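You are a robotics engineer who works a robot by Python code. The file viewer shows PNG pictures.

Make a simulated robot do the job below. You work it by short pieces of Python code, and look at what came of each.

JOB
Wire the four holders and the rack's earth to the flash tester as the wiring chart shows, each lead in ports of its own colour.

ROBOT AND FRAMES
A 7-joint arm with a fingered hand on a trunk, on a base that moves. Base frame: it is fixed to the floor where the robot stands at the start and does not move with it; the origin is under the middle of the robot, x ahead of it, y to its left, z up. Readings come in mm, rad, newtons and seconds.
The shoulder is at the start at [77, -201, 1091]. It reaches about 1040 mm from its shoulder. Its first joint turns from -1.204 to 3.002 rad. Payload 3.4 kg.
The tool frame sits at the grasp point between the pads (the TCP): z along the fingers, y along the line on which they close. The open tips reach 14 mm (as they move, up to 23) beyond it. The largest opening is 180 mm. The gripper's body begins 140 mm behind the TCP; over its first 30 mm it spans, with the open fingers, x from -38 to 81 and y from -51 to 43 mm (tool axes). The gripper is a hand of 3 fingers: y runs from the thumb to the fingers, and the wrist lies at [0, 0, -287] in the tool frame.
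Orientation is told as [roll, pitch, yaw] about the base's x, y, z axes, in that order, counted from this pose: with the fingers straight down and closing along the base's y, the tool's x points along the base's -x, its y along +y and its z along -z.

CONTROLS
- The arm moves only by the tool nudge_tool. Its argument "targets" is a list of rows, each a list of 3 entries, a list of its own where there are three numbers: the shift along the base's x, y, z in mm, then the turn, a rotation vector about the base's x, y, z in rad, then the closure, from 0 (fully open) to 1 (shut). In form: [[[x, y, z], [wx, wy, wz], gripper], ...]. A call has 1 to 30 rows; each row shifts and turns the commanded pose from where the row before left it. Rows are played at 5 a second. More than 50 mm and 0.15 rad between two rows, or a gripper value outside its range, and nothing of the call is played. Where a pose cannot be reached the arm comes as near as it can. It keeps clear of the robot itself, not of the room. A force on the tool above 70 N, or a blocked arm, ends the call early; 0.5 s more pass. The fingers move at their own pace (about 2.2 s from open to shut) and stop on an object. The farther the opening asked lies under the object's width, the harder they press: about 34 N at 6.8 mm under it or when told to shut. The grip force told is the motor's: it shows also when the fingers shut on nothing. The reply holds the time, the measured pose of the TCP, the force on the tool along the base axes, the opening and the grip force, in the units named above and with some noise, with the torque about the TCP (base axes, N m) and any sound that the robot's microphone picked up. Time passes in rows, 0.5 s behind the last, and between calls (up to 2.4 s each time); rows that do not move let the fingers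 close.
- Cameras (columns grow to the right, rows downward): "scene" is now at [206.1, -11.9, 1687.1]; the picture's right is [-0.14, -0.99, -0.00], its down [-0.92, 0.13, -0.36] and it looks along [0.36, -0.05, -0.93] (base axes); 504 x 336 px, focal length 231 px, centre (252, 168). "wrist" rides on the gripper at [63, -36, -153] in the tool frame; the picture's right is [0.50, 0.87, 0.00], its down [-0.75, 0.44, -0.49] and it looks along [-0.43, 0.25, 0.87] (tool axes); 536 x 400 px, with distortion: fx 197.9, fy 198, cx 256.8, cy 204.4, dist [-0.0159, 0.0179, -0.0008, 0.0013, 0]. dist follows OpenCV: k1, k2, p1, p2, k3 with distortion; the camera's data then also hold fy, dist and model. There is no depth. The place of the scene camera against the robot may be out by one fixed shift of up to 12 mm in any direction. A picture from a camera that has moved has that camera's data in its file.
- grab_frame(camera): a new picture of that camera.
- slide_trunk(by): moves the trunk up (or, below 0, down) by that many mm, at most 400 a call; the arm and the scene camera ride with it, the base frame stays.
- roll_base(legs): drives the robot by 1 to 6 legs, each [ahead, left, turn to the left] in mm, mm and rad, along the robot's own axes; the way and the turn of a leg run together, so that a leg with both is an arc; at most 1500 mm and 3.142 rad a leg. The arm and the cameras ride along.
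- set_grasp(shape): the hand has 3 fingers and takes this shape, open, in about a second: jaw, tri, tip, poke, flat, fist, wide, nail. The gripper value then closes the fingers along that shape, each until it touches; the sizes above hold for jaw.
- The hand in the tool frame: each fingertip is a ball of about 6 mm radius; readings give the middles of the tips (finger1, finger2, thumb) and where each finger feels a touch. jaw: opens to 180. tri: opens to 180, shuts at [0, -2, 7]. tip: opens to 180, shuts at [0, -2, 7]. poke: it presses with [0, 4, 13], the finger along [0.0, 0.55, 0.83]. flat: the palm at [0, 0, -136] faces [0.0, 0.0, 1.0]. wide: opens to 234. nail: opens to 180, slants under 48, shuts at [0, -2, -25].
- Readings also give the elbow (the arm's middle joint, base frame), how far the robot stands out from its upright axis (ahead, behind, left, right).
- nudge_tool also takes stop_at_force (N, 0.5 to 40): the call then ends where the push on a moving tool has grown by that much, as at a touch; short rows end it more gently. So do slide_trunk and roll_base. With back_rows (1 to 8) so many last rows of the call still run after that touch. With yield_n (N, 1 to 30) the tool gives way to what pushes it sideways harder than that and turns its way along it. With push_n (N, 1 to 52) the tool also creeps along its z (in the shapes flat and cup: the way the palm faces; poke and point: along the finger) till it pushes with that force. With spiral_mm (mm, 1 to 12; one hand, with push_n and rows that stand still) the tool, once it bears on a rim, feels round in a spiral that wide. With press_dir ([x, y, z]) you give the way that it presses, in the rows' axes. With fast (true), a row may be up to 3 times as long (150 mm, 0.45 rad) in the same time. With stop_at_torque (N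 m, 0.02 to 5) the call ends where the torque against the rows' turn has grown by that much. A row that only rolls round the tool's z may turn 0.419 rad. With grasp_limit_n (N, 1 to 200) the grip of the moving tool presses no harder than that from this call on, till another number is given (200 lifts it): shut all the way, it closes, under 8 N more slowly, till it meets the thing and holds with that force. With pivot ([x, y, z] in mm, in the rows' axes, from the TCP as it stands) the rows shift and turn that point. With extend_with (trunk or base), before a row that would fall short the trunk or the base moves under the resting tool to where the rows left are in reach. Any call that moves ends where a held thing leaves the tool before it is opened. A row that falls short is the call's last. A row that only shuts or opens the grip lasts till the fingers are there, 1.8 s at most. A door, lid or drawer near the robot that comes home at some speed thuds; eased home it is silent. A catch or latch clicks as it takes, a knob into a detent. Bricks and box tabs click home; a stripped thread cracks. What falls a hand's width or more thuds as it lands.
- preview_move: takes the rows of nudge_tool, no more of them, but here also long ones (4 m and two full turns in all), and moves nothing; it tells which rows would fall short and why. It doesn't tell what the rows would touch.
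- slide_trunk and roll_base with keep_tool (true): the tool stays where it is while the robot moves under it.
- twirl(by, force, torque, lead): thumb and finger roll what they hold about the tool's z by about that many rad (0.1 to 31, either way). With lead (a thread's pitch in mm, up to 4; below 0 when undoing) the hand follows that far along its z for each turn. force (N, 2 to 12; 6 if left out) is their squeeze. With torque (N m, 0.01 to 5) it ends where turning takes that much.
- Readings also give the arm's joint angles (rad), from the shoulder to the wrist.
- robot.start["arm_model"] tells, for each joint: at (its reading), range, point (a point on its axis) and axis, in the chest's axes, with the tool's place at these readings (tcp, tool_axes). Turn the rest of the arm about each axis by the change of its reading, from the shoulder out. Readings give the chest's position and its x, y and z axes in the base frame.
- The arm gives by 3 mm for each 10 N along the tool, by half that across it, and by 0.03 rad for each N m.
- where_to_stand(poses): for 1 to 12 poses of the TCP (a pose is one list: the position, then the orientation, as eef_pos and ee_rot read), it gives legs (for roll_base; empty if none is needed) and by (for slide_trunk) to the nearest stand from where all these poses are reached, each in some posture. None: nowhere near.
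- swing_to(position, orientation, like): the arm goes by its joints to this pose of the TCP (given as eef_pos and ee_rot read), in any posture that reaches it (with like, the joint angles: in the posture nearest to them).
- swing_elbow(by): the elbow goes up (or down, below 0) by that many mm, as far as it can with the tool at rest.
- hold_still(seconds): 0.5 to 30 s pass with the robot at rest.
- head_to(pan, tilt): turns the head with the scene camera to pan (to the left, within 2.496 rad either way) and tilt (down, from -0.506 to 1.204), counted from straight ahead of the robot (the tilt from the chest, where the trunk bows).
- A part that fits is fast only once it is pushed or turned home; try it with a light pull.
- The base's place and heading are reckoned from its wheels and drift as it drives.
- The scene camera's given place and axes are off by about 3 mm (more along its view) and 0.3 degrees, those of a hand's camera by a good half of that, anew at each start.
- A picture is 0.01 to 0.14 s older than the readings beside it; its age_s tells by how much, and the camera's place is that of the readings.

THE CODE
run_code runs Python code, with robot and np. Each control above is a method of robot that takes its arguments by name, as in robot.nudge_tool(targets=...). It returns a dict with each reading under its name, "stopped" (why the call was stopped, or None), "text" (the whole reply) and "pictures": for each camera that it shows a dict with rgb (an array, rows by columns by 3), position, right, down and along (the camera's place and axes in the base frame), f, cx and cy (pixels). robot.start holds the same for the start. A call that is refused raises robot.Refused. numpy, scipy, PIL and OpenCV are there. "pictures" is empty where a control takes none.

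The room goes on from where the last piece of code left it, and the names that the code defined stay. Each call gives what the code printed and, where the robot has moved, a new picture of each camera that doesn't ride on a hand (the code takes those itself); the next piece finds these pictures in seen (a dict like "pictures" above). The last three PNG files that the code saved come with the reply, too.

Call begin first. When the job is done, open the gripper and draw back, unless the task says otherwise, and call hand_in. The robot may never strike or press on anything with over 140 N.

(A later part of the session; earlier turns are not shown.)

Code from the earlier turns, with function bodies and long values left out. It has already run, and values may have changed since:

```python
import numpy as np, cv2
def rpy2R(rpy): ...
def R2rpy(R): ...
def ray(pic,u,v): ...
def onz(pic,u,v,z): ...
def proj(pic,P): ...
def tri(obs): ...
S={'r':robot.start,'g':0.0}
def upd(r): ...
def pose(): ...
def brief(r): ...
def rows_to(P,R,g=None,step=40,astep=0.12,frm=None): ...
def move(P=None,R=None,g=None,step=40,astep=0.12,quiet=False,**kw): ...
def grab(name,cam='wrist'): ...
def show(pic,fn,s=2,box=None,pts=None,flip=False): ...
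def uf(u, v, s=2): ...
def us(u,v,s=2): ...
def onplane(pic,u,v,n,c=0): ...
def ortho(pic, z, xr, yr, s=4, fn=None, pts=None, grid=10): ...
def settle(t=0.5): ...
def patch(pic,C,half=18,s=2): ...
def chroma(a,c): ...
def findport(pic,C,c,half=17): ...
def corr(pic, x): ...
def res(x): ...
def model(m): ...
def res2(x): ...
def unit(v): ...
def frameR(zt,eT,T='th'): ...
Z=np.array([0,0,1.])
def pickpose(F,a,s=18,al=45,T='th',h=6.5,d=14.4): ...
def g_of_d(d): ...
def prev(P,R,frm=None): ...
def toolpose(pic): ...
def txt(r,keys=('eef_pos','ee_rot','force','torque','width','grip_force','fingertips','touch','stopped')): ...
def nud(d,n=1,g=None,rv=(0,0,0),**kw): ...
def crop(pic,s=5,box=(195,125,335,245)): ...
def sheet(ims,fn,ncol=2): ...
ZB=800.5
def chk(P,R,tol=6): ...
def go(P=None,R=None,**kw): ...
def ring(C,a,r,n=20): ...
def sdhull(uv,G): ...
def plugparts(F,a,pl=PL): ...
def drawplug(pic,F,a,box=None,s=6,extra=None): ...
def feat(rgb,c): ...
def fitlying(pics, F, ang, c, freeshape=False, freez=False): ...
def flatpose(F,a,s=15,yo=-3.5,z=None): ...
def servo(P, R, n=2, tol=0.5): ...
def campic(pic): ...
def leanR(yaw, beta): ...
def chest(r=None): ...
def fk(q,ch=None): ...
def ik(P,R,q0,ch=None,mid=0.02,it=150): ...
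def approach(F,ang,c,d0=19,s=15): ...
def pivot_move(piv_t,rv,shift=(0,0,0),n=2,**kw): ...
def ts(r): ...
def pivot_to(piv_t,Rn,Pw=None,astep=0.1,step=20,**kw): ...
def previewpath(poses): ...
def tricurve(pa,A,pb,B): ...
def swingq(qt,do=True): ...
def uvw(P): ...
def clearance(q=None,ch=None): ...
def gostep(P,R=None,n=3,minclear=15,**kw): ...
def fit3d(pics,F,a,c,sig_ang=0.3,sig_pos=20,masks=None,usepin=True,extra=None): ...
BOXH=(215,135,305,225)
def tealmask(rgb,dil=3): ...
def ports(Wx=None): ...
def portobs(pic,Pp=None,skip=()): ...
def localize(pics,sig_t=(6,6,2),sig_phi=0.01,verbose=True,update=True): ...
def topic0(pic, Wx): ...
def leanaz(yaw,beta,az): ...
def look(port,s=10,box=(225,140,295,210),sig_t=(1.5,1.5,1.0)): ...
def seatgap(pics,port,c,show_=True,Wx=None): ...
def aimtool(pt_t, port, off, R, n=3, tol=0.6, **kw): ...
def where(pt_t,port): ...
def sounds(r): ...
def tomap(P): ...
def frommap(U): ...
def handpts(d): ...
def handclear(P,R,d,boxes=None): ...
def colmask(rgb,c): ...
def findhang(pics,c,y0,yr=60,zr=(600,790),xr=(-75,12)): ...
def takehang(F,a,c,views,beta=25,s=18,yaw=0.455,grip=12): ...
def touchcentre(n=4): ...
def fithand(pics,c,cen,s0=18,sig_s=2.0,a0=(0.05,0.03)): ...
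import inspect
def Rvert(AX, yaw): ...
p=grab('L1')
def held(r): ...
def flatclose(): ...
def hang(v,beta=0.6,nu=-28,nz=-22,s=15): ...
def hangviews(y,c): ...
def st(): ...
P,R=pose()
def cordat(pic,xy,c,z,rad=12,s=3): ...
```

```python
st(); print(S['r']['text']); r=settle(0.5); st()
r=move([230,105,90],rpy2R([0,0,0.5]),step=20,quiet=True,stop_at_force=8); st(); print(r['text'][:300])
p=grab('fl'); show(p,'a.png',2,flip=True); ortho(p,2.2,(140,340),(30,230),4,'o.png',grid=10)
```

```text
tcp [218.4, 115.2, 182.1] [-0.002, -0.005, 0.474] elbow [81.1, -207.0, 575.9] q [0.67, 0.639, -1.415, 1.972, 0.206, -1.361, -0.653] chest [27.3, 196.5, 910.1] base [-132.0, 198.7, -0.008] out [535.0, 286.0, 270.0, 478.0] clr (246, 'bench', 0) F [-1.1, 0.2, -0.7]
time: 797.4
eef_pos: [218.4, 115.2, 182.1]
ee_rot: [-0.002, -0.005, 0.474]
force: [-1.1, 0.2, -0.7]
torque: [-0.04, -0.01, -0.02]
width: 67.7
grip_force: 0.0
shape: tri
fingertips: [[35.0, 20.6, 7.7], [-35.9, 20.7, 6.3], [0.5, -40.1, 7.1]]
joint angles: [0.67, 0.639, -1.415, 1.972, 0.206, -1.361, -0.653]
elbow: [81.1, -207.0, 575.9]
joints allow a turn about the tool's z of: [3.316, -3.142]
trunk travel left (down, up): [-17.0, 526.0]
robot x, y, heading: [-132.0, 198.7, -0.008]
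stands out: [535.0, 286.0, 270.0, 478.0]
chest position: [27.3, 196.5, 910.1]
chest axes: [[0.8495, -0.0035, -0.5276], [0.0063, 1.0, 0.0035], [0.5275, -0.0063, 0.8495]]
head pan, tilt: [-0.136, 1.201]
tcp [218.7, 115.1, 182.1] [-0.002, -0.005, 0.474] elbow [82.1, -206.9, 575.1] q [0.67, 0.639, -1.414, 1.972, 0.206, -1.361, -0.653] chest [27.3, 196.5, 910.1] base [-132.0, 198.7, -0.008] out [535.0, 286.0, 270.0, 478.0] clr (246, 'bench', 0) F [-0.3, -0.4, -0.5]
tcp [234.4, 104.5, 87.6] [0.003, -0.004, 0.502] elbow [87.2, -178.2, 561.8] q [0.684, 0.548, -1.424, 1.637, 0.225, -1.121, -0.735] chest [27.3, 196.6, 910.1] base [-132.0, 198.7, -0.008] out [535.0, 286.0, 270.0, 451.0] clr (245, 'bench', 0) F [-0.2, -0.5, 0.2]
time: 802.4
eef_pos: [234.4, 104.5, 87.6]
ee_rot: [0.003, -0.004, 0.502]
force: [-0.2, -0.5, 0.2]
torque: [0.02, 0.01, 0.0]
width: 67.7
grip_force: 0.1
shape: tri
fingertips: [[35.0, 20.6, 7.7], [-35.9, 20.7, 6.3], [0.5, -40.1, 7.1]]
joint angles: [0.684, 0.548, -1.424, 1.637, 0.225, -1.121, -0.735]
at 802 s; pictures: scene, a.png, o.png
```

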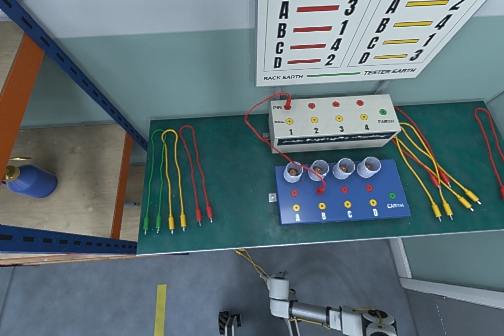

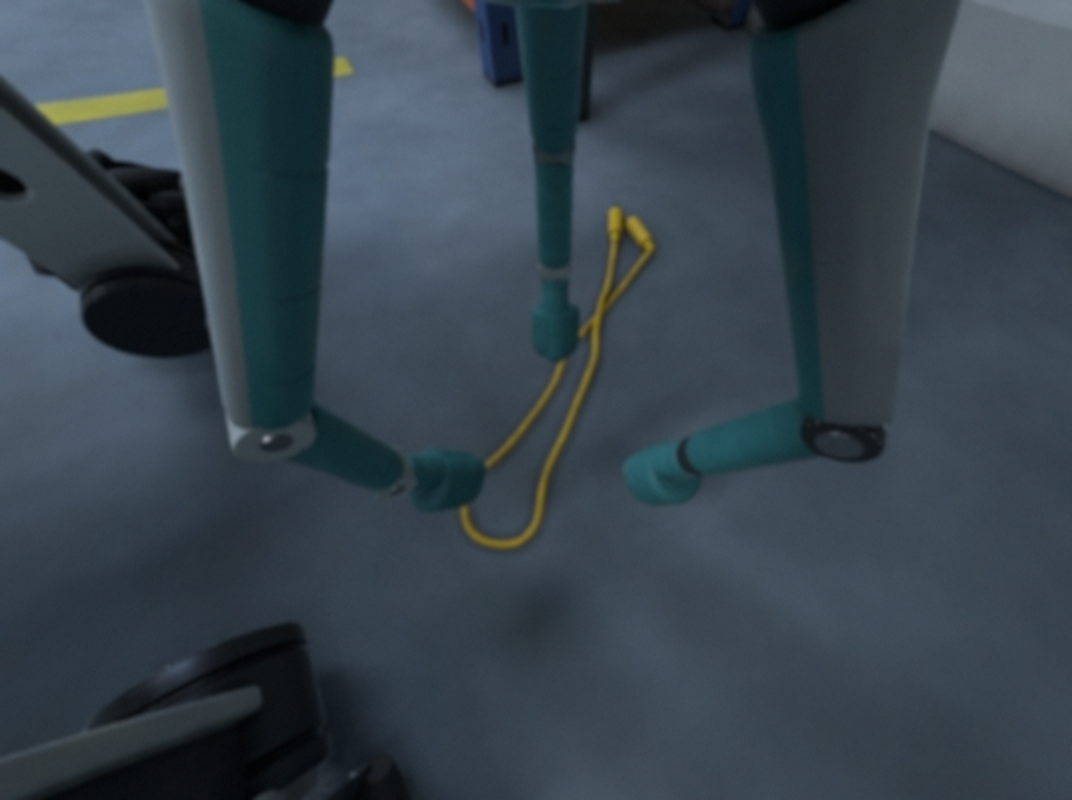

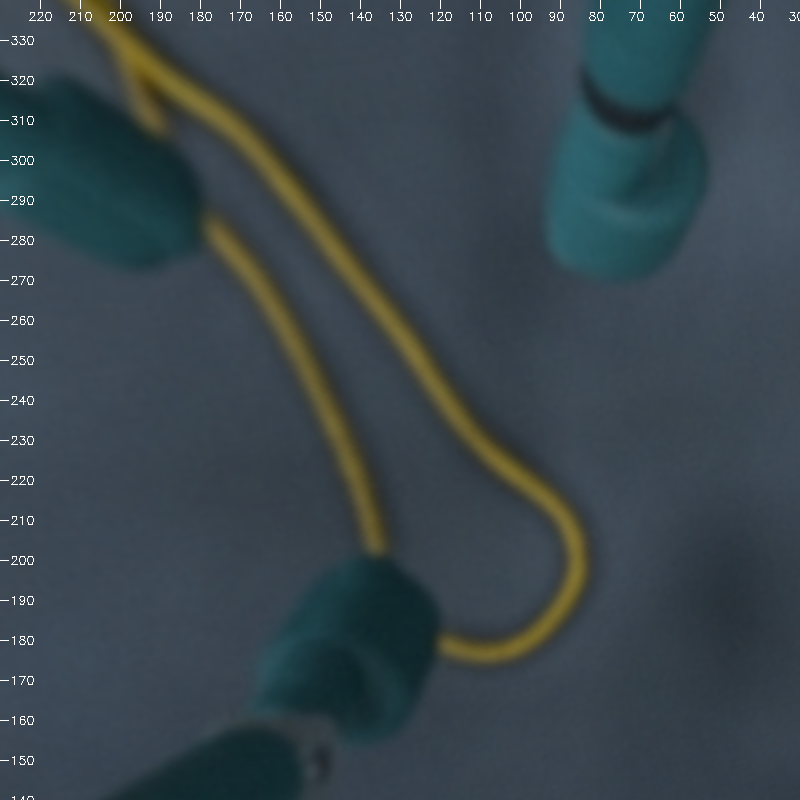

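```python
def cordpinch(xy,c,zs,yawhint,d0=16,grip=6,yo=-2.5,lift=12):
    ims=[]
    def tgt(pic,xy):
        q,t,sd,ct=cordat(pic,xy,c,zs+2.5,rad=10)
        if t@[-np.cos(yawhint),-np.sin(yawhint)]<0: t=-t
        a=np.array([t[0],t[1],0]); R=np.stack([a,np.cross(-Z,a),-Z],1); P=np.array([q[0],q[1],zs+15.3])-R[:,1]*yo; print('cord',q,t,sd,round(ct)); return q,P,R
    q,P,R=tgt(grab('v'),xy)
    move(P+[0,0,30],R,g=g_of_d(24),quiet=True); pic=grab('v'); q,P,R=tgt(pic,q)
    nud([0,0,-10],2,g=g_of_d(d0)); pic=servo(P+[0,0,6],R,n=3); print('err',toolpose(pic)[0]-P)
    r=nud([0,0,-14],14,stop_at_force=3); txt(r); pic=grab('q'); print('err',toolpose(pic)[0]-P); ims.append(crop(pic,5,BOXH))
    if not r['stopped']: print('no touch'); return r,ims
    r=nud([0,0,0],3,g=1.0,grasp_limit_n=grip,push_n=6); ts(r); ims.append(crop(grab('q'),5,BOXH))
    r=nud([0,0,lift+4],6); ts(r); ims.append(crop(grab('q'),5,BOXH))
    return r,ims
r,ims=cordpinch([223,102],'y',0.0,0.8)
sheet(ims,'o.png',3)
```

```text
cord [222.69  102.252] [-0.631 -0.776] [1.236 5.524] 85
cord [223.127 101.894] [-0.634 -0.773] [1.156 5.751] 77
err [0.981 1.014 7.701]
eef_pos [221.6, 105.2, 14.9] | ee_rot [0.009, -0.004, 0.888] | force [-0.6, -0.4, 1.3] | torque [-0.02, 0.02, 0.01] | width 21.6 | grip_force 0.1 | fingertips [[13.8, 8.9, 7.2], [-14.8, 8.6, 5.9], [0.0, -17.0, 7.4]] | touch [[15.5, 6.1, 14.3], None, None] | stopped stopped in row 11: the force on the tool changed by as much as was asked; the commanded pose now lies on the row's line, as far along as the tool got
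err [ 0.447  2.891 -0.366]
F [-0.9, -0.9, 5.0] w 0.2 gf 5.5 tips [[4, 4, 7], [-5, 4, 9], [1, -4, 9]] touch None 
F [0.6, -0.4, -0.2] w 0.2 gf 5.9 tips [[3, 3, 7], [-3, 4, 8], [0, -4, 9]] touch None
at 814 s; pictures: scene, o.png
```

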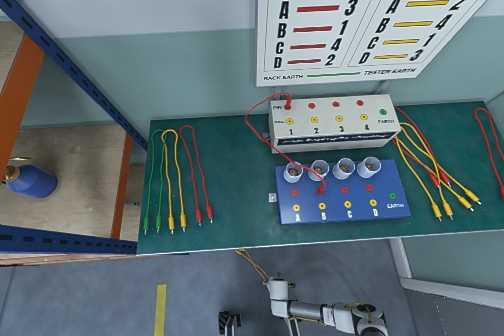

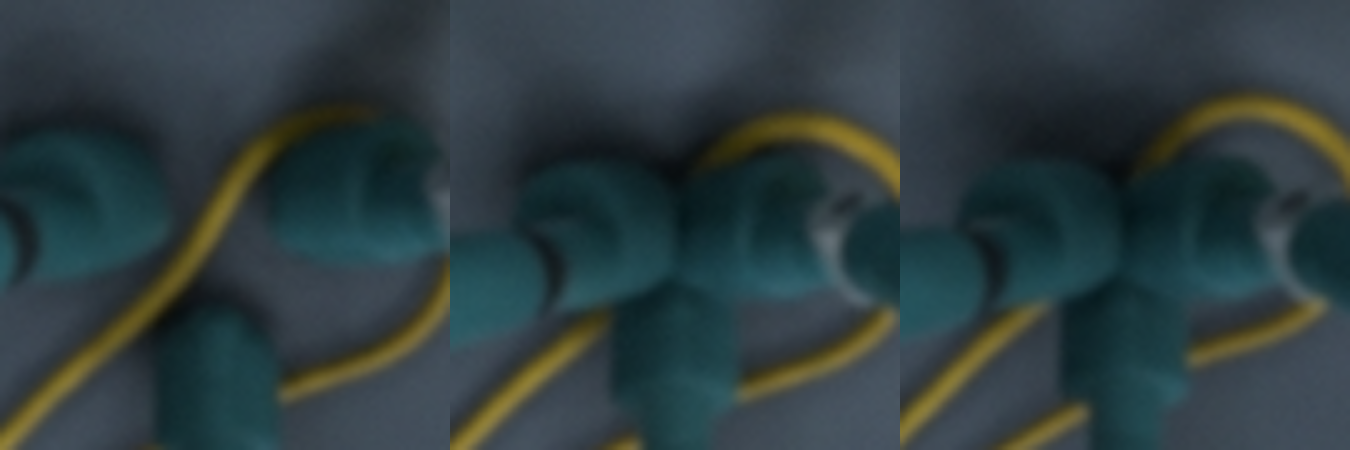

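```python
def cordpinch(xy,c,zs,yawhint,d0=16,grip=5,yo=-2.5,lift=12,push=8):
    ims=[]
    def tgt(pic,xy):
        q,t,sd,ct=cordat(pic,xy,c,zs+2.5,rad=10)
        if t@[-np.cos(yawhint),-np.sin(yawhint)]<0: t=-t
        a=np.array([t[0],t[1],0]); R=np.stack([a,np.cross(-Z,a),-Z],1); P=np.array([q[0],q[1],zs+15.3])-R[:,1]*yo; print('cord',q,t,sd,round(ct)); return q,P,R
    q,P,R=tgt(grab('v'),xy)
    move(P+[0,0,30],R,g=g_of_d(24),quiet=True); pic=grab('v'); q,P,R=tgt(pic,q)
    nud([0,0,-10],2,g=g_of_d(d0)); pic=servo(P+[0,0,5],R,n=3); print('err',toolpose(pic)[0]-P)
    r=nud([0,0,-14],14,stop_at_force=3); txt(r)
    if not r['stopped']: print('no touch'); return r,ims
    r=nud([0,0,0],6,push_n=push); ts(r); pic=grab('q'); print('err',toolpose(pic)[0]-P); ims.append(crop(pic,5,BOXH))
    r=nud([0,0,0],3,g=1.0,grasp_limit_n=grip,push_n=push); ts(r); ims.append(crop(grab('q'),5,BOXH))
    r=nud([0,0,lift+push*0.5],8); ts(r); ims.append(crop(grab('q'),5,BOXH))
    return r,ims
nud([0,0,25],3,g=g_of_d(30))
r,ims=cordpinch([245,121],'y',0.0,0.6)
sheet(ims,'o.png',3)
```

```text
cord [243.584 123.254] [-0.844 -0.537] [1.196 5.711] 81
cord [243.635 123.171] [-0.851 -0.526] [1.157 5.685] 82
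err [-0.01  -0.435  6.864]
eef_pos [242.8, 123.8, 15.5] | ee_rot [0.002, 0.005, 0.555] | force [0.6, -0.6, -0.5] | torque [-0.02, -0.02, 0.01] | width 19.5 | grip_force 0.2 | fingertips [[14.4, 8.6, 7.1], [-13.6, 7.9, 7.3], [0.4, -15.8, 6.8]] | touch [None, None, [-3.1, -18.4, 15.2]] | stopped stopped in row 10: the force on the tool changed by as much as was asked; the commanded pose now lies on the row's line, as far along as the tool got
F [0.0, -2.1, 9.9] w 20.4 gf 0.0 tips [[14, 9, 7], [-14, 8, 7], [0, -18, 7]] touch [[12.9, 8.0, 13.9], [-14.2, 7.5, 14.1], [-2.1, -17.6, 14.5]] 
err [ 1.51   0.046 -0.767]
F [1.0, 0.3, 10.6] w 0.0 gf 0.1 tips [[4, 4, 8], [-8, 5, 8], [0, -5, 8]] touch [[3.6, 2.6, 12.8], None, [1.3, -4.6, 13.7]] 
F [-0.6, 0.4, -0.1] w 0.0 gf 5.0 tips [[3, 4, 8], [-4, 3, 7], [0, -5, 8]] touch None
at 827 s; pictures: scene, o.png
```

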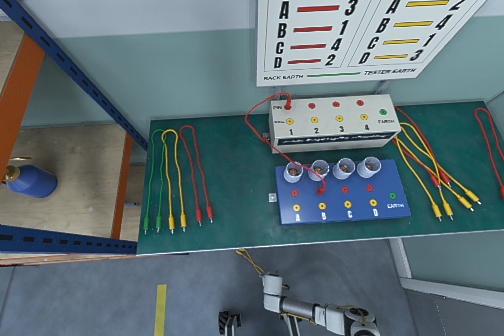

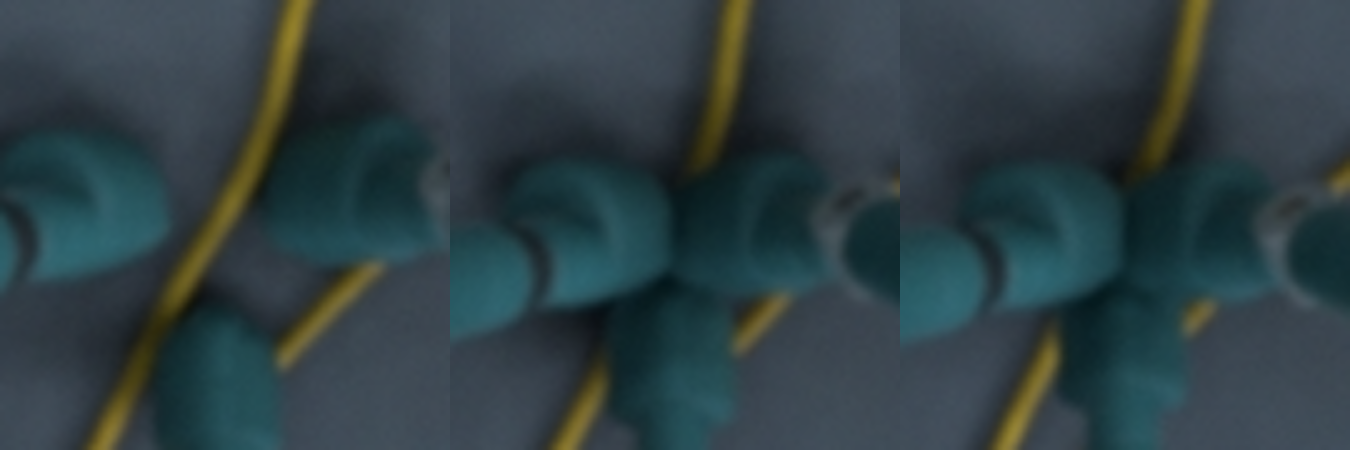

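```python
nud([0,0,60],3,g=g_of_d(45))
r=move([330,215,80],rpy2R([0,0,0.6]),step=20,quiet=True,stop_at_force=8); st()
p=grab('fl'); show(p,'a.png',2,flip=True); ortho(p,5,(280,480),(140,340),4,'o.png',grid=10)
```

```text
tcp [329.3, 214.4, 77.3] [-0.002, 0.005, 0.599] elbow [153.7, -56.5, 536.3] q [0.848, 0.225, -1.412, 1.309, 0.353, -1.164, -0.916] chest [27.8, 196.1, 909.8] base [-132.0, 198.7, -0.008] out [536.0, 285.0, 270.0, 333.0] clr (215, 'bench', 0) F [-0.3, -0.4, 0.5]
at 834 s; pictures: scene, a.png, o.png
```

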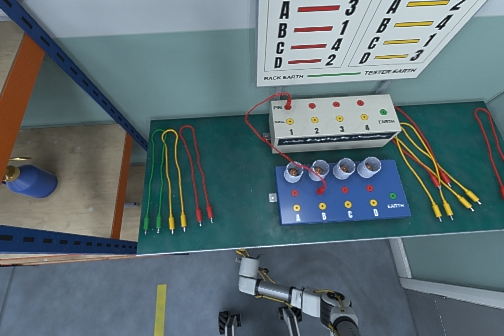

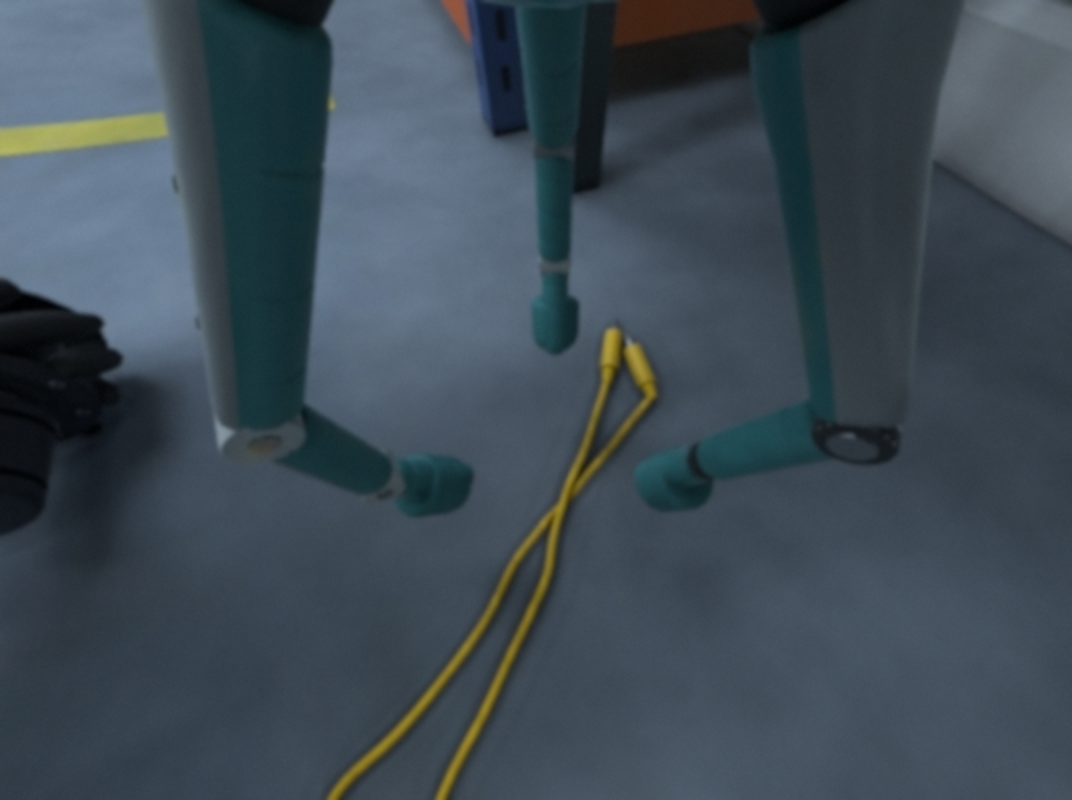

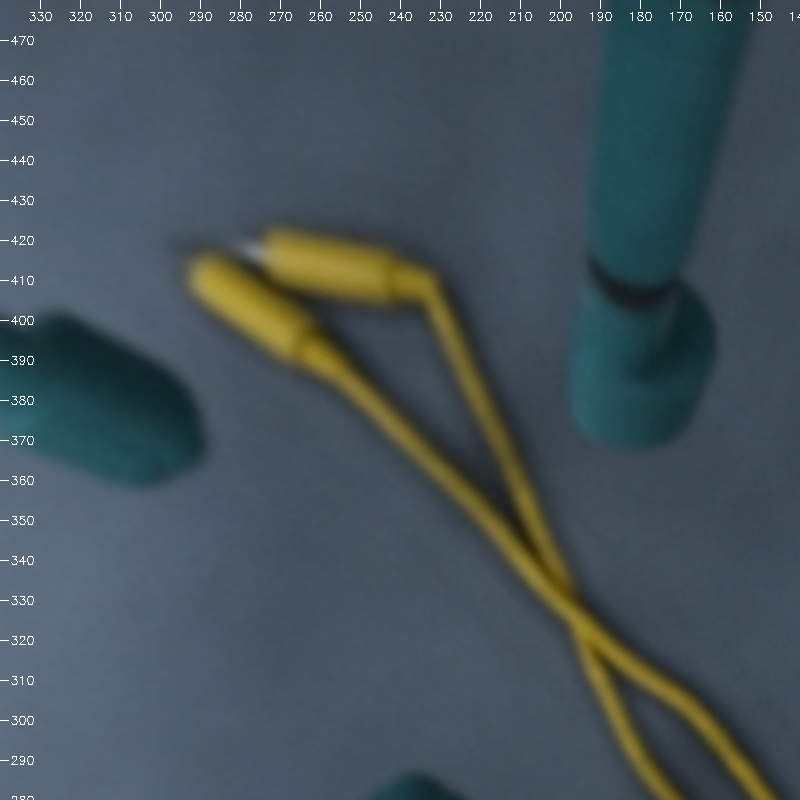

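```python
def fitly(pics,F,ang,c,zs):
    global ZB
    z0=ZB; ZB=zs
    try: return fitlying(pics,F,ang,c)
    finally: ZB=z0
def cordfrom(pic,N,a,c,z,L=(4,26),span=1.5):
    # heading of the cord's first piece as it leaves the neck N (unit vector pointing back to the neck)
    base=np.arctan2(-a[1],-a[0]); angs=base+np.linspace(-span,span,151); s=np.linspace(*L,12); sc=[]
    tm=tealmask(pic['rgb'],1) if c!='g' else np.zeros(pic['rgb'].shape[:2],bool)
    for th in angs:
        Q=np.c_[N[0]+s*np.cos(th),N[1]+s*np.sin(th),np.linspace(z+6.5,z+4.5,12)]; uv=proj(pic,Q).astype(np.float32)
        px=cv2.remap(np.ascontiguousarray(pic['rgb']),uv[:,0:1].copy(),uv[:,1:2].copy(),cv2.INTER_LINEAR)[:,0]; sc.append(feat(px,c).mean())
    sc=np.array(sc); i=np.argmax(sc); w=np.clip(sc-(sc[i]*0.8+np.median(sc)*0.2),0,None)*(np.abs(angs-angs[i])<0.3); th=(angs*w).sum()/w.sum()
    return -np.array([np.cos(th),np.sin(th),0])
def neckpose(pic,F,ang,c,zs,L=12,yo=-2.5):
    F,a,x,e=fitly([pic],F,ang,c,zs); N=F-40*a; t=cordfrom(pic,N,a,c,zs)
    R=np.stack([t,np.cross(-Z,t),-Z],1); P=N-t*L-R[:,1]*yo; P[2]=zs+15.3
    print('plug',F,round(x[2],2),'e',round(e,2),'neck',N,'yaw',round(R2rpy(R)[2],2)); return F,a,x[2],P,R,N,t
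F,a,ang,P,R,N,t=neckpose(p,[413,291],1.0,'y',0.0)
sheet([drawplug(p,F,a,extra=np.array([N-t*12,N-t*24]))],'o.png',1)
P0,R0=pose(); dy=R2rpy(R)[2]-0.6
for d_ in (dy,dy+2*np.pi):
    print(d_,robot.preview_move(targets=[[(P+[0,0,70]-P0).tolist(),[0,0,d_/2],S['g']],[[0,0,0],[0,0,d_/2],S['g']],[[0,0,-70],[0,0,0],S['g']]])['text'])
print(S['r']["joints allow a turn about the tool's z of"])
```

```text
plug [409.508 284.882   6.5  ] 0.94 e 0.58 neck [385.832 252.642   6.5  ] yaw -2.38
-3.581953179618931 every row is in reach
fingertips at the last pose, as now bent (base frame): [[422.0, 225.0, 10.0], [345.0, 214.0, 10.0], [373.0, 286.0, 10.0]]
2.7012321275606554 would fall short: row 3 (row 3: joint 3, 7 at its end (1 is at the shoulder); short by 38.0 mm and 0.017 rad; another posture of the arm reaches the last pose; with extend_with the robot looks for a place from which the rows are in reach)
fingertips at the last pose, as now bent (base frame): [[422.0, 225.0, 10.0], [345.0, 214.0, 10.0], [373.0, 286.0, 10.0]]
[4.712, -2.793]
at 834 s; pictures: scene, o.png
```

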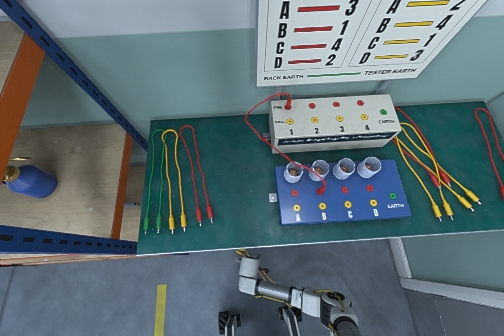

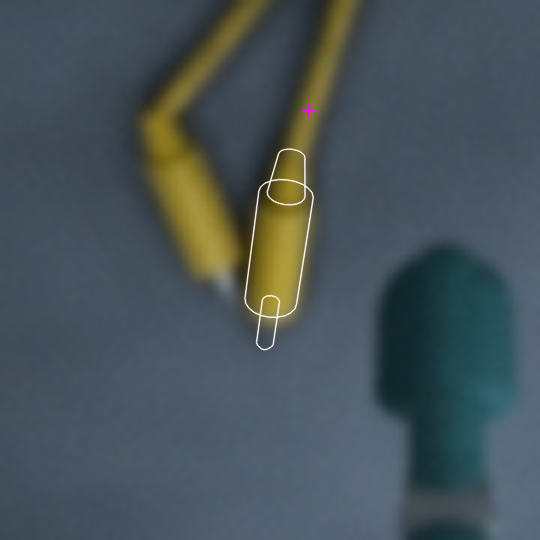

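```python
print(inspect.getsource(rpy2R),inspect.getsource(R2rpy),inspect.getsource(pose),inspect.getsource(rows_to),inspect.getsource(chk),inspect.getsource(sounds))
R0=np.diag([-1.,1.,-1.])
import types
used={}
def names(co):
    import dis
    out={i.argval for i in dis.get_instructions(co) if i.opname=='LOAD_GLOBAL'}
    for k in co.co_consts:
        if isinstance(k,types.CodeType): out|=names(k)
    return out
for n_,f_ in list(globals().items()):
    if isinstance(f_,types.FunctionType) and f_.__code__.co_filename.startswith('code'):
        for g_ in names(f_.__code__):
            if g_ in globals() and not callable(globals()[g_]) and not isinstance(globals()[g_],types.ModuleType): used.setdefault(g_,[]).append(n_)
for k_,v_ in used.items(): print(k_,v_[:8])
print(pose())
```

```text
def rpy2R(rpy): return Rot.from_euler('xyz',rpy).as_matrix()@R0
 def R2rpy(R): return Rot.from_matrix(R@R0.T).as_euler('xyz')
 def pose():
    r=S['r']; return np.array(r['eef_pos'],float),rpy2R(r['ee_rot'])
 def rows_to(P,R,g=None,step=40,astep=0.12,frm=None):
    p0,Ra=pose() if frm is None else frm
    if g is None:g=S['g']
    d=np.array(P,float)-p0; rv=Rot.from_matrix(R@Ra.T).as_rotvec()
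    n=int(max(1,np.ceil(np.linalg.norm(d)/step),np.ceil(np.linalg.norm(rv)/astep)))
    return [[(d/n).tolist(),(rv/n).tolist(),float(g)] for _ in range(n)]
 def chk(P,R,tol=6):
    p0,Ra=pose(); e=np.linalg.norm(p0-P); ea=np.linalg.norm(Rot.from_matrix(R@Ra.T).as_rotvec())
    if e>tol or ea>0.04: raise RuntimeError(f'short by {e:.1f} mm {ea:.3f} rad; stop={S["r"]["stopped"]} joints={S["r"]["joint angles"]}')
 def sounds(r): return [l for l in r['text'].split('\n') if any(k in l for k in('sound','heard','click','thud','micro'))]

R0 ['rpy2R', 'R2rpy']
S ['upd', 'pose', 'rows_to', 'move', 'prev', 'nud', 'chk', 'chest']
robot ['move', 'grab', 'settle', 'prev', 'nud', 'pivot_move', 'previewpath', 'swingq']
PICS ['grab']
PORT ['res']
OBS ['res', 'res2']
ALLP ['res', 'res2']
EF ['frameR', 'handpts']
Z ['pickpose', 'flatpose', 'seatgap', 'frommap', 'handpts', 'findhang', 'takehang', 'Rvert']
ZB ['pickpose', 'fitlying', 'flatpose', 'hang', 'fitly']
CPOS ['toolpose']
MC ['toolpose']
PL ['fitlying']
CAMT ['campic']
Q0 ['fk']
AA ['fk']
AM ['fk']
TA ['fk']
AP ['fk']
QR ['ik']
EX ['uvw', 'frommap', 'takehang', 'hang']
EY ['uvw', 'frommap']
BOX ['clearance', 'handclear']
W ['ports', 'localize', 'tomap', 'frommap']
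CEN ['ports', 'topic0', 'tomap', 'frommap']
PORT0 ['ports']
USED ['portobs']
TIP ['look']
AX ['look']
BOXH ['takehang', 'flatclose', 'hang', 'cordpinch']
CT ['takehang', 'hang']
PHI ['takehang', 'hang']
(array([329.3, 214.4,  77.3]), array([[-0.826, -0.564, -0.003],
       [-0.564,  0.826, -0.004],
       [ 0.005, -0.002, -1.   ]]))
at 834 s; pictures: none, as the robot has not moved
```

```python
def turnto(P,yaw,n=None,g=None,**kw):
    # upright hand; turn by the signed angle from the running yaw
    Pc,Rc=pose(); y0=R2rpy(Rc)[2]; d=yaw-y0; n=n or int(max(1,np.ceil(abs(d)/0.14),np.ceil(np.linalg.norm(np.array(P)-Pc)/35)))
    return nud(np.array(P)-Pc,n,g=g,rv=(0,0,d),**kw)
def neckapproach(F,ang,c,zs,L=12,d0=16):
    F,a,ang,P,R,N,t=neckpose(grab('v'),F,ang,c,zs,L)
    move(P+[0,0,30],R,g=g_of_d(26),quiet=True); pic=grab('v'); F,a,ang,P,R,N,t=neckpose(pic,F,ang,c,zs,L); ims=[drawplug(pic,F,a,s=5,extra=np.array([N-t*L,N-t*2*L]))]
    nud([0,0,-12],2,g=g_of_d(d0)); pic=servo(P+[0,0,6],R,n=3); print('err',toolpose(pic)[0]-P)
    r=nud([0,0,-14],14,stop_at_force=3); txt(r); pic=grab('q'); print('err',toolpose(pic)[0]-P); ims.append(crop(pic,5,BOXH))
    return r,ims
turnto(P+[0,0,70],-2.38); st()
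r,ims=neckapproach(F,ang,'y',0.0)
sheet(ims,'o.png',2)
```

```text
tcp [380.4, 244.0, 86.7] [-0.003, -0.002, -2.382] elbow [83.4, 103.3, 533.1] q [0.592, -0.236, -0.546, 1.047, -0.192, -1.21, 1.44] chest [29.1, 198.3, 909.3] base [-132.0, 198.7, -0.008] out [594.0, 285.0, 270.0, 273.0] clr (233, 'shelf', 3) F [-0.8, 0.8, 0.6]
plug [411.288 285.586   6.5  ] 0.94 e 0.47 neck [387.744 253.249   6.5  ] yaw -2.36
plug [410.044 286.413   6.5  ] 0.94 e 0.48 neck [386.602 254.002   6.5  ] yaw -2.36
err [-0.578  0.778  5.101]
eef_pos [376.0, 243.9, 14.5] | ee_rot [-0.004, -0.003, -2.356] | force [-0.5, -0.2, 0.8] | torque [0.01, -0.02, -0.02] | width 21.2 | grip_force 0.1 | fingertips [[13.8, 7.7, 7.0], [-14.8, 7.5, 7.4], [0.1, -15.7, 6.7]] | touch None | stopped stopped in row 10: the force on the tool changed by as much as was asked; the commanded pose now lies on the row's line, as far along as the tool got
err [-1.602  1.771 -0.939]
at 845 s; pictures: scene, o.png
```

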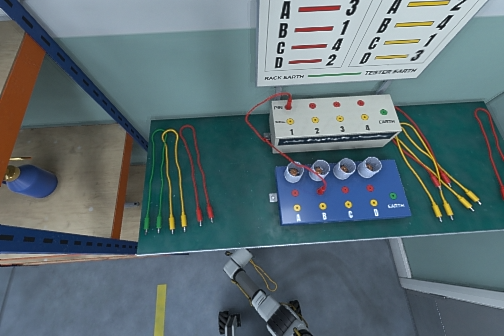

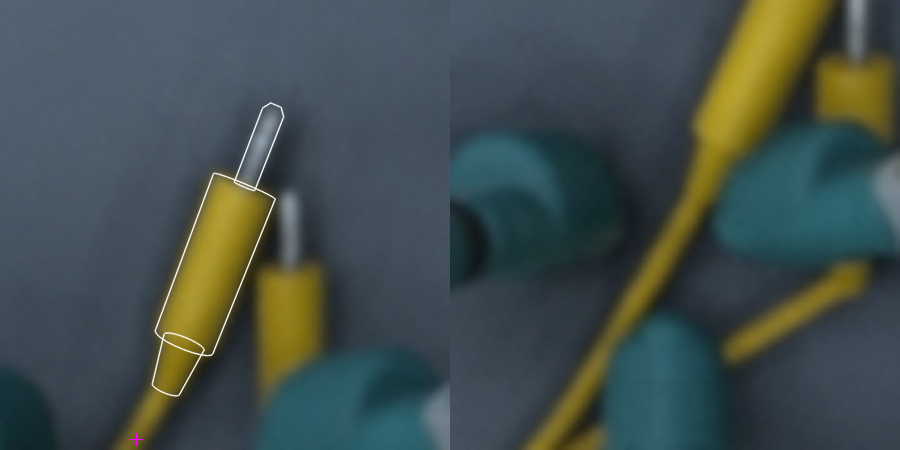

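```python
def neckclose(grip=5,push=5):
    r=nud([0,0,0],4,push_n=push); ts(r)
    r=nud([0,0,0],3,g=1.0,grasp_limit_n=grip,push_n=push); ts(r); ims=[crop(grab('q'),5,BOXH)]
    r=nud([0,0,12],8); ts(r); ims.append(crop(grab('q'),5,BOXH)); return r,ims
r,ims=neckclose()
sheet(ims,'o.png',2)
```

```text
F [-0.8, -1.7, 5.9] w 20.7 gf 0.0 tips [[14, 8, 7], [-15, 8, 7], [0, -16, 7]] touch [[13.9, 7.7, 13.9], [-14.5, 9.2, 14.4], None] 
F [-0.2, -4.0, 5.4] w 0.3 gf 0.1 tips [[9, 5, 10], [-12, 7, 9], [1, -7, 8]] touch [None, [-13.4, 8.5, 16.4], None] 
F [0.8, 1.0, -0.2] w 0.3 gf 4.8 tips [[8, 5, 8], [-9, 4, 8], [0, -5, 8]] touch None
at 850 s; pictures: scene, o.png
```

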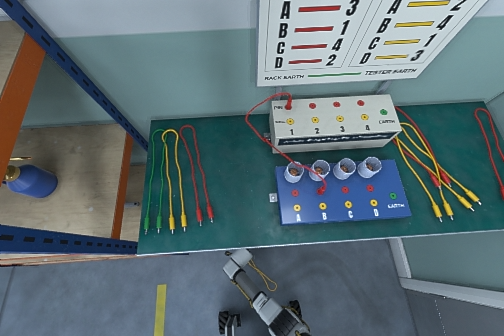

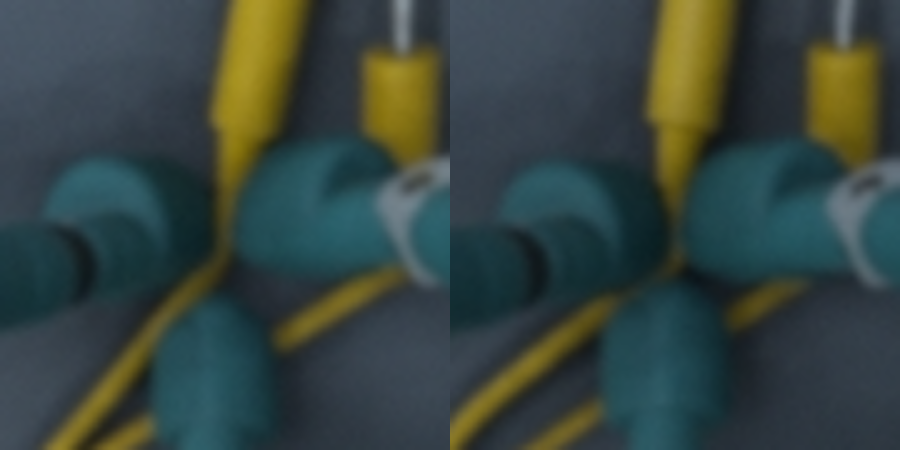

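```python
ims=[]
for i in range(3):
    r=nud([0,0,25],5); r=settle(0.5); ts(r); ims.append(crop(grab('q'),3.5,(195,100,335,250)))
sheet(ims,'o.png',3); show(grab('q'),'a.png',2)
```

```text
F [1.0, -0.3, -0.1] w 0.3 gf 4.9 tips [[8, 5, 8], [-9, 4, 8], [0, -5, 8]] touch None 
F [0.5, 0.8, 0.2] w 0.3 gf 5.4 tips [[8, 5, 8], [-8, 6, 9], [0, -5, 8]] touch None 
F [0.5, -0.1, -0.6] w 0.3 gf 4.7 tips [[8, 5, 8], [-8, 6, 9], [0, -5, 8]] touch None
at 856 s; pictures: scene, o.png, a.png
```

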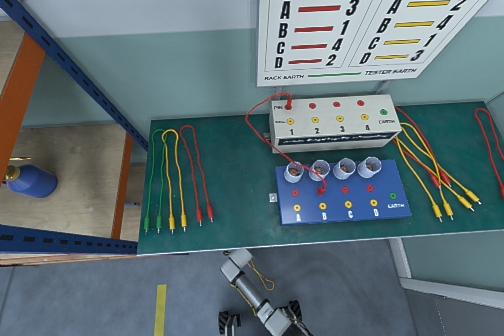

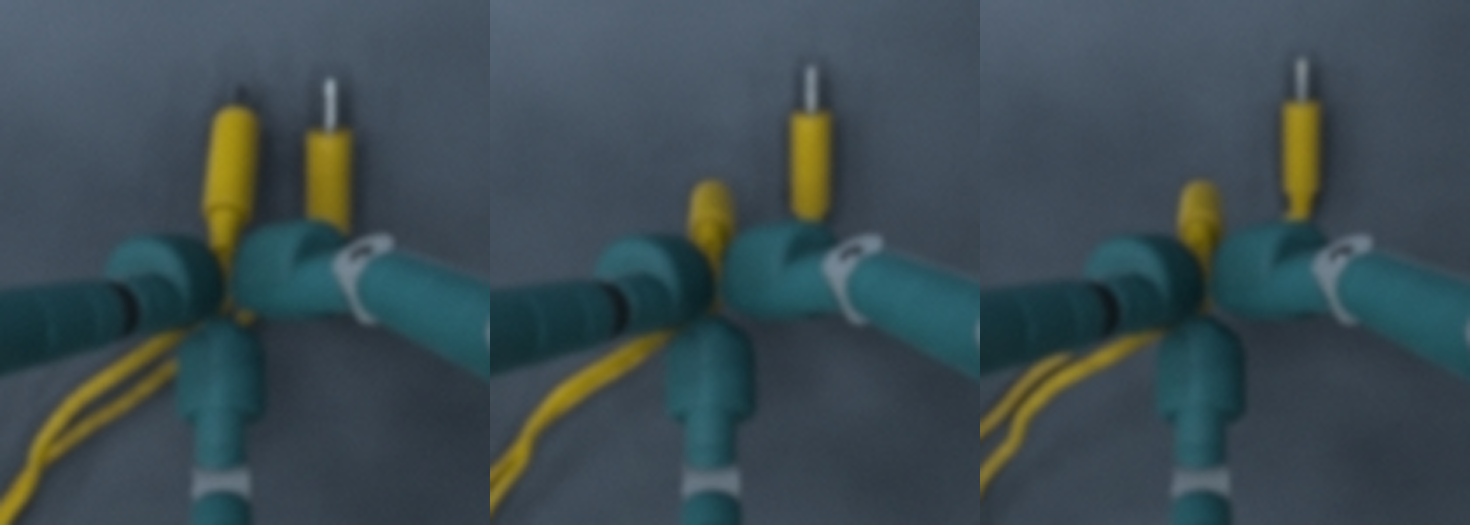

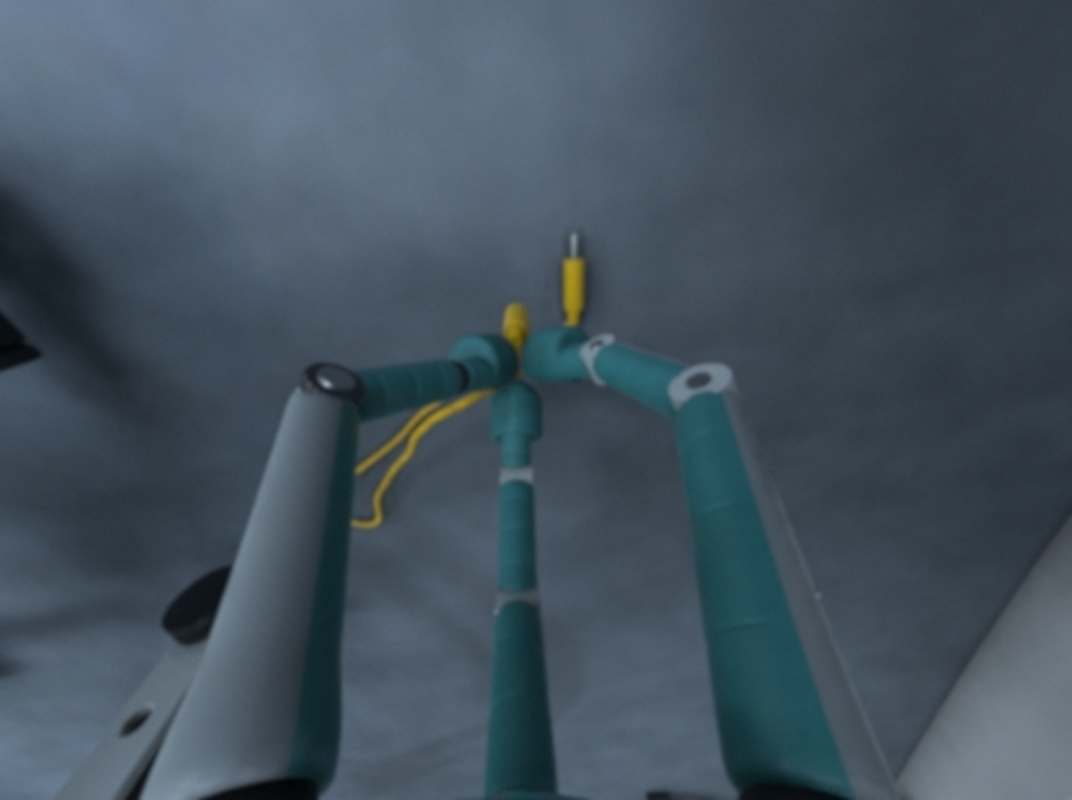

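```python
ims=[]
turnto([300,210,200],-1.4,n=12); st(); ims.append(crop(grab('q'),2.5,(175,100,345,260)))
turnto([250,190,330],0.2,n=16); st(); ims.append(crop(grab('q'),2.5,(175,100,345,260)))
for i in range(3):
    r=upd(robot.slide_trunk(by=80)); st(); print(r['stopped']); 
    if clearance()[0]<50: break
ims.append(crop(grab('q'),2.5,(175,100,345,260)))
sheet(ims,'o.png',3); show(grab('q'),'a.png',2,flip=True)
```

```text
tcp [298.9, 212.7, 201.8] [-0.01, -0.004, -1.406] elbow [15.6, -11.8, 514.4] q [0.433, 0.086, -0.855, 1.731, -0.035, -1.595, 0.684] chest [27.9, 196.3, 909.8] base [-132.0, 198.7, -0.008] out [535.0, 285.0, 270.0, 283.0] clr (234, 'bench', 3) F [-0.2, 0.8, 0.6]
tcp [250.4, 187.7, 329.6] [0.003, -0.004, 0.201] elbow [109.6, -139.5, 546.7] q [0.714, 0.443, -1.285, 2.257, 0.281, -1.859, -0.393] chest [28.6, 197.9, 909.2] base [-132.0, 198.7, -0.008] out [535.0, 286.0, 270.0, 412.0] clr (147, 'bench', 3) F [-0.4, -0.4, -0.7]
tcp [247.6, 189.0, 408.1] [0.003, 0.0, 0.2] elbow [89.8, -134.3, 635.9] q [0.613, 0.426, -1.232, 2.182, 0.37, -1.834, -0.435] chest [-18.2, 197.4, 990.8] base [-132.1, 198.7, -0.008] out [434.0, 286.0, 270.0, 407.0] clr (98, 'bench', 3) F [0.2, -0.8, 0.8]
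None
tcp [248.9, 188.9, 488.6] [0.004, 0.004, 0.199] elbow [81.0, -130.4, 724.0] q [0.559, 0.422, -1.22, 2.101, 0.464, -1.792, -0.454] chest [-61.6, 197.7, 1071.5] base [-132.3, 198.7, -0.008] out [434.0, 287.0, 270.0, 406.0] clr (81, 'bench', 3) F [-1.1, 0.2, -1.4]
None
tcp [249.0, 187.5, 567.8] [0.005, -0.005, 0.201] elbow [72.6, -132.3, 816.2] q [0.531, 0.421, -1.23, 2.04, 0.532, -1.752, -0.461] chest [-94.6, 196.8, 1148.5] base [-132.3, 198.7, -0.008] out [435.0, 287.0, 270.0, 406.0] clr (82, 'bench', 3) F [0.3, 0.4, -0.2]
None
at 868 s; pictures: scene, o.png, a.png
```

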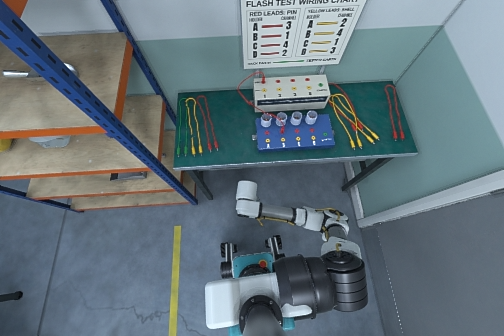

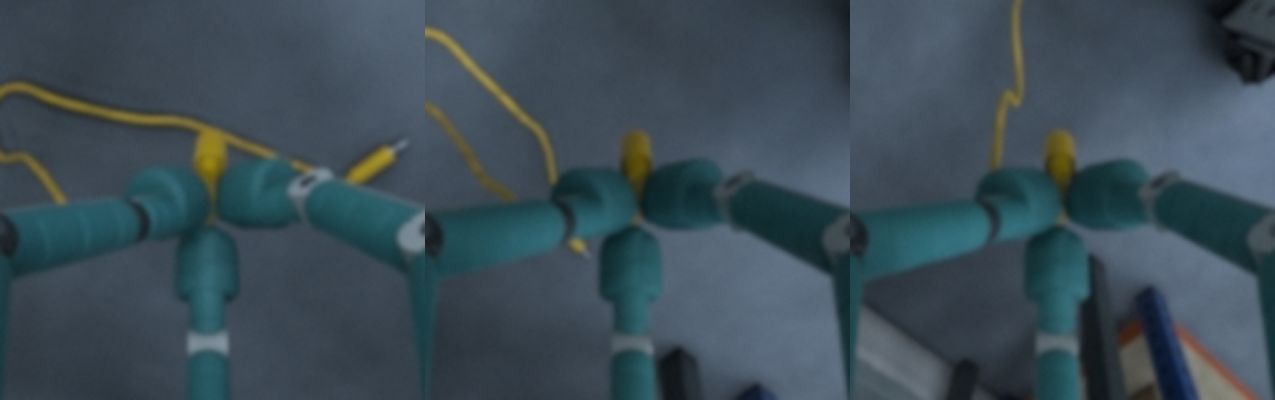

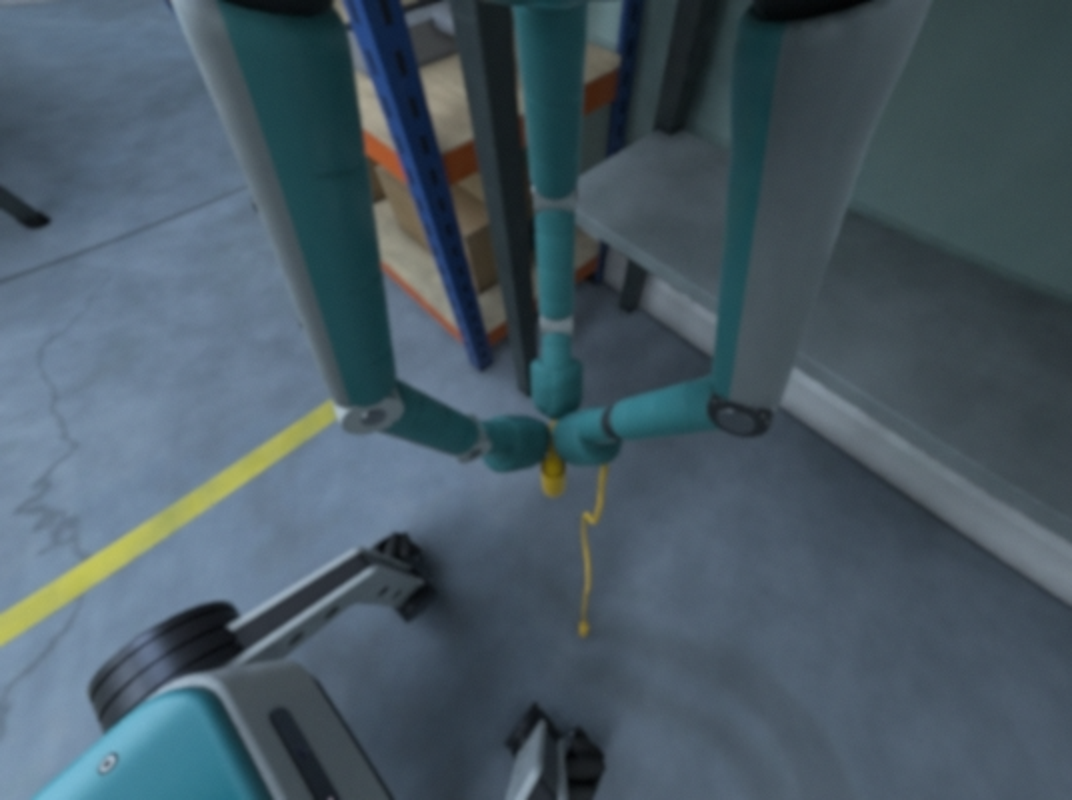

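```python
for i in range(3):
    r=upd(robot.slide_trunk(by=85)); st(); print(r['stopped']); 
    if clearance()[0]<50: break
P,R=pose()
for z_ in (1000,1200,1400):
    print(z_,robot.preview_move(targets=[[(np.array([290,230,z_])-P).tolist(),[0,0,0],S['g']]])['text'])
gostep([280,220,1050],R,n=3,step=25); st()
show(grab('q'),'a.png',2,flip=True)
```

```text
tcp [249.5, 187.8, 651.6] [0.005, -0.005, 0.201] elbow [72.5, -131.1, 913.2] q [0.518, 0.421, -1.246, 1.991, 0.585, -1.719, -0.464] chest [-117.3, 196.8, 1233.9] base [-132.1, 198.7, -0.008] out [434.0, 287.0, 270.0, 405.0] clr (91, 'bench', 4) F [0.5, 0.1, -0.7]
None
tcp [248.8, 186.4, 739.0] [0.003, -0.005, 0.201] elbow [70.5, -130.9, 1005.5] q [0.511, 0.421, -1.258, 1.963, 0.606, -1.698, -0.466] chest [-128.0, 196.2, 1320.4] base [-132.0, 198.7, -0.008] out [434.0, 287.0, 270.0, 405.0] clr (117, 'bench', 4) F [0.5, 0.8, 0.0]
None
tcp [250.0, 187.9, 822.7] [0.003, -0.005, 0.201] elbow [73.0, -132.6, 1097.0] q [0.515, 0.422, -1.267, 1.955, 0.614, -1.689, -0.463] chest [-129.1, 197.1, 1405.3] base [-132.0, 198.7, -0.008] out [435.0, 287.0, 270.0, 405.0] clr (172, 'bench', 4) F [0.5, -0.2, -0.4]
None
1000 every row is in reach
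fingertips at the last pose, as now bent (base frame): [[281.0, 234.0, 993.0], [296.0, 236.0, 993.0], [290.0, 225.0, 993.0]]
1200 every row is in reach
fingertips at the last pose, as now bent (base frame): [[281.0, 234.0, 1193.0], [296.0, 236.0, 1193.0], [290.0, 225.0, 1193.0]]
1400 every row is in reach
fingertips at the last pose, as now bent (base frame): [[281.0, 234.0, 1393.0], [296.0, 236.0, 1393.0], [290.0, 225.0, 1393.0]]
tcp [281.0, 215.1, 1051.0] [-0.001, -0.006, 0.195] elbow [224.5, -139.9, 1282.3] q [1.213, 0.449, -1.415, 2.204, 1.299, -1.758, -0.068] chest [-129.6, 196.3, 1404.9] base [-132.0, 198.7, -0.008] out [466.0, 287.0, 270.0, 411.0] clr (292, 'shelf', 3) F [0.7, -0.5, -0.3]
at 881 s; pictures: scene, a.png
```

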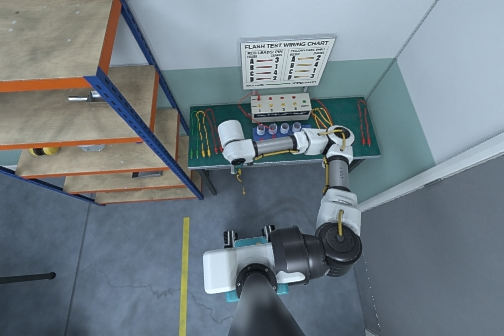

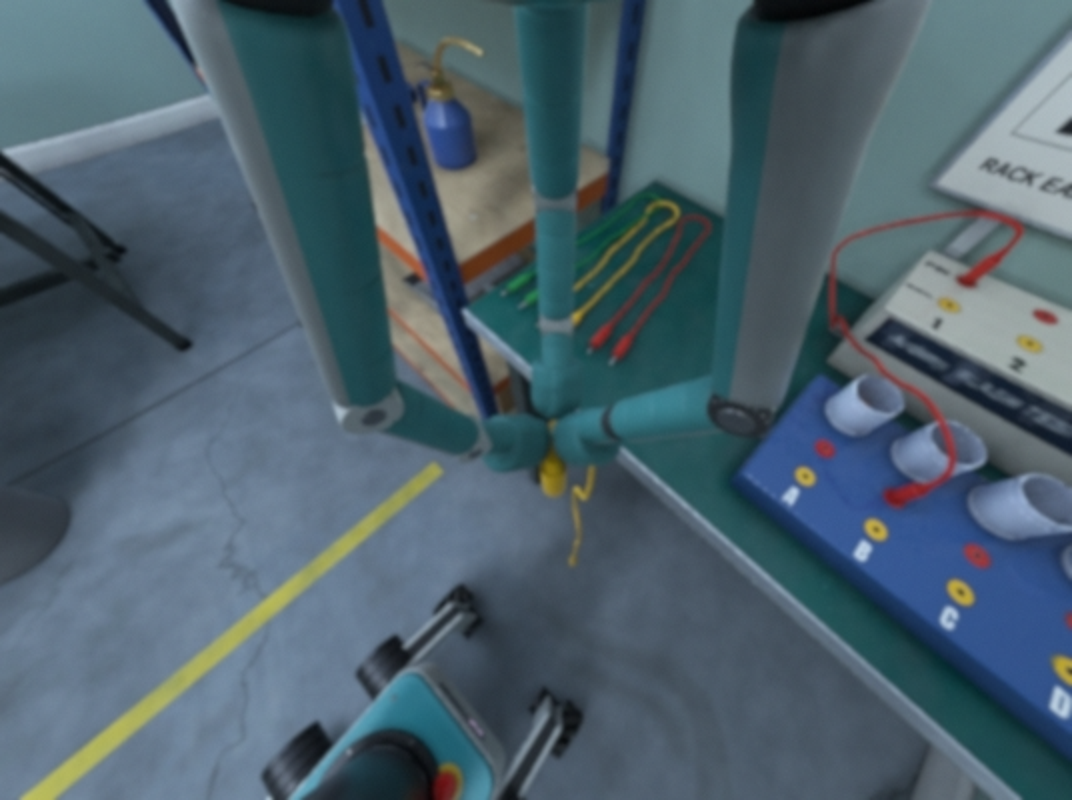

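```python
R=rpy2R([0,0,0.2])
gostep([300,230,1440],R,n=4,step=25); st(); settle(1.0)
pa=grab('q')
gostep([480,225,1440],R,n=2,step=15); st(); settle(2.0)
pb=grab('q'); show(pb,'a.png',2,flip=True)
show(grab('sc','scene'),'b.png',2)
```

```text
tcp [298.8, 230.0, 1440.5] [-0.001, -0.006, 0.196] elbow [187.3, -102.6, 1627.4] q [2.185, 0.342, -1.391, 1.742, 2.217, -1.812, -0.239] chest [-128.2, 197.3, 1404.8] base [-132.1, 198.7, -0.008] out [484.0, 287.0, 270.0, 371.0] clr (270, 'shelf', 3) F [0.2, 0.2, -1.4]
tcp [479.6, 224.6, 1439.1] [-0.004, -0.002, 0.206] elbow [213.3, -5.3, 1612.8] q [2.136, 0.087, -1.604, 1.033, 2.051, -1.866, -0.773] chest [-128.1, 196.6, 1404.4] base [-131.9, 198.7, -0.008] out [664.0, 286.0, 270.0, 278.0] clr (244, 'shelf', 3) F [-0.4, 0.5, -0.1]
at 895 s; pictures: scene, a.png, b.png
```

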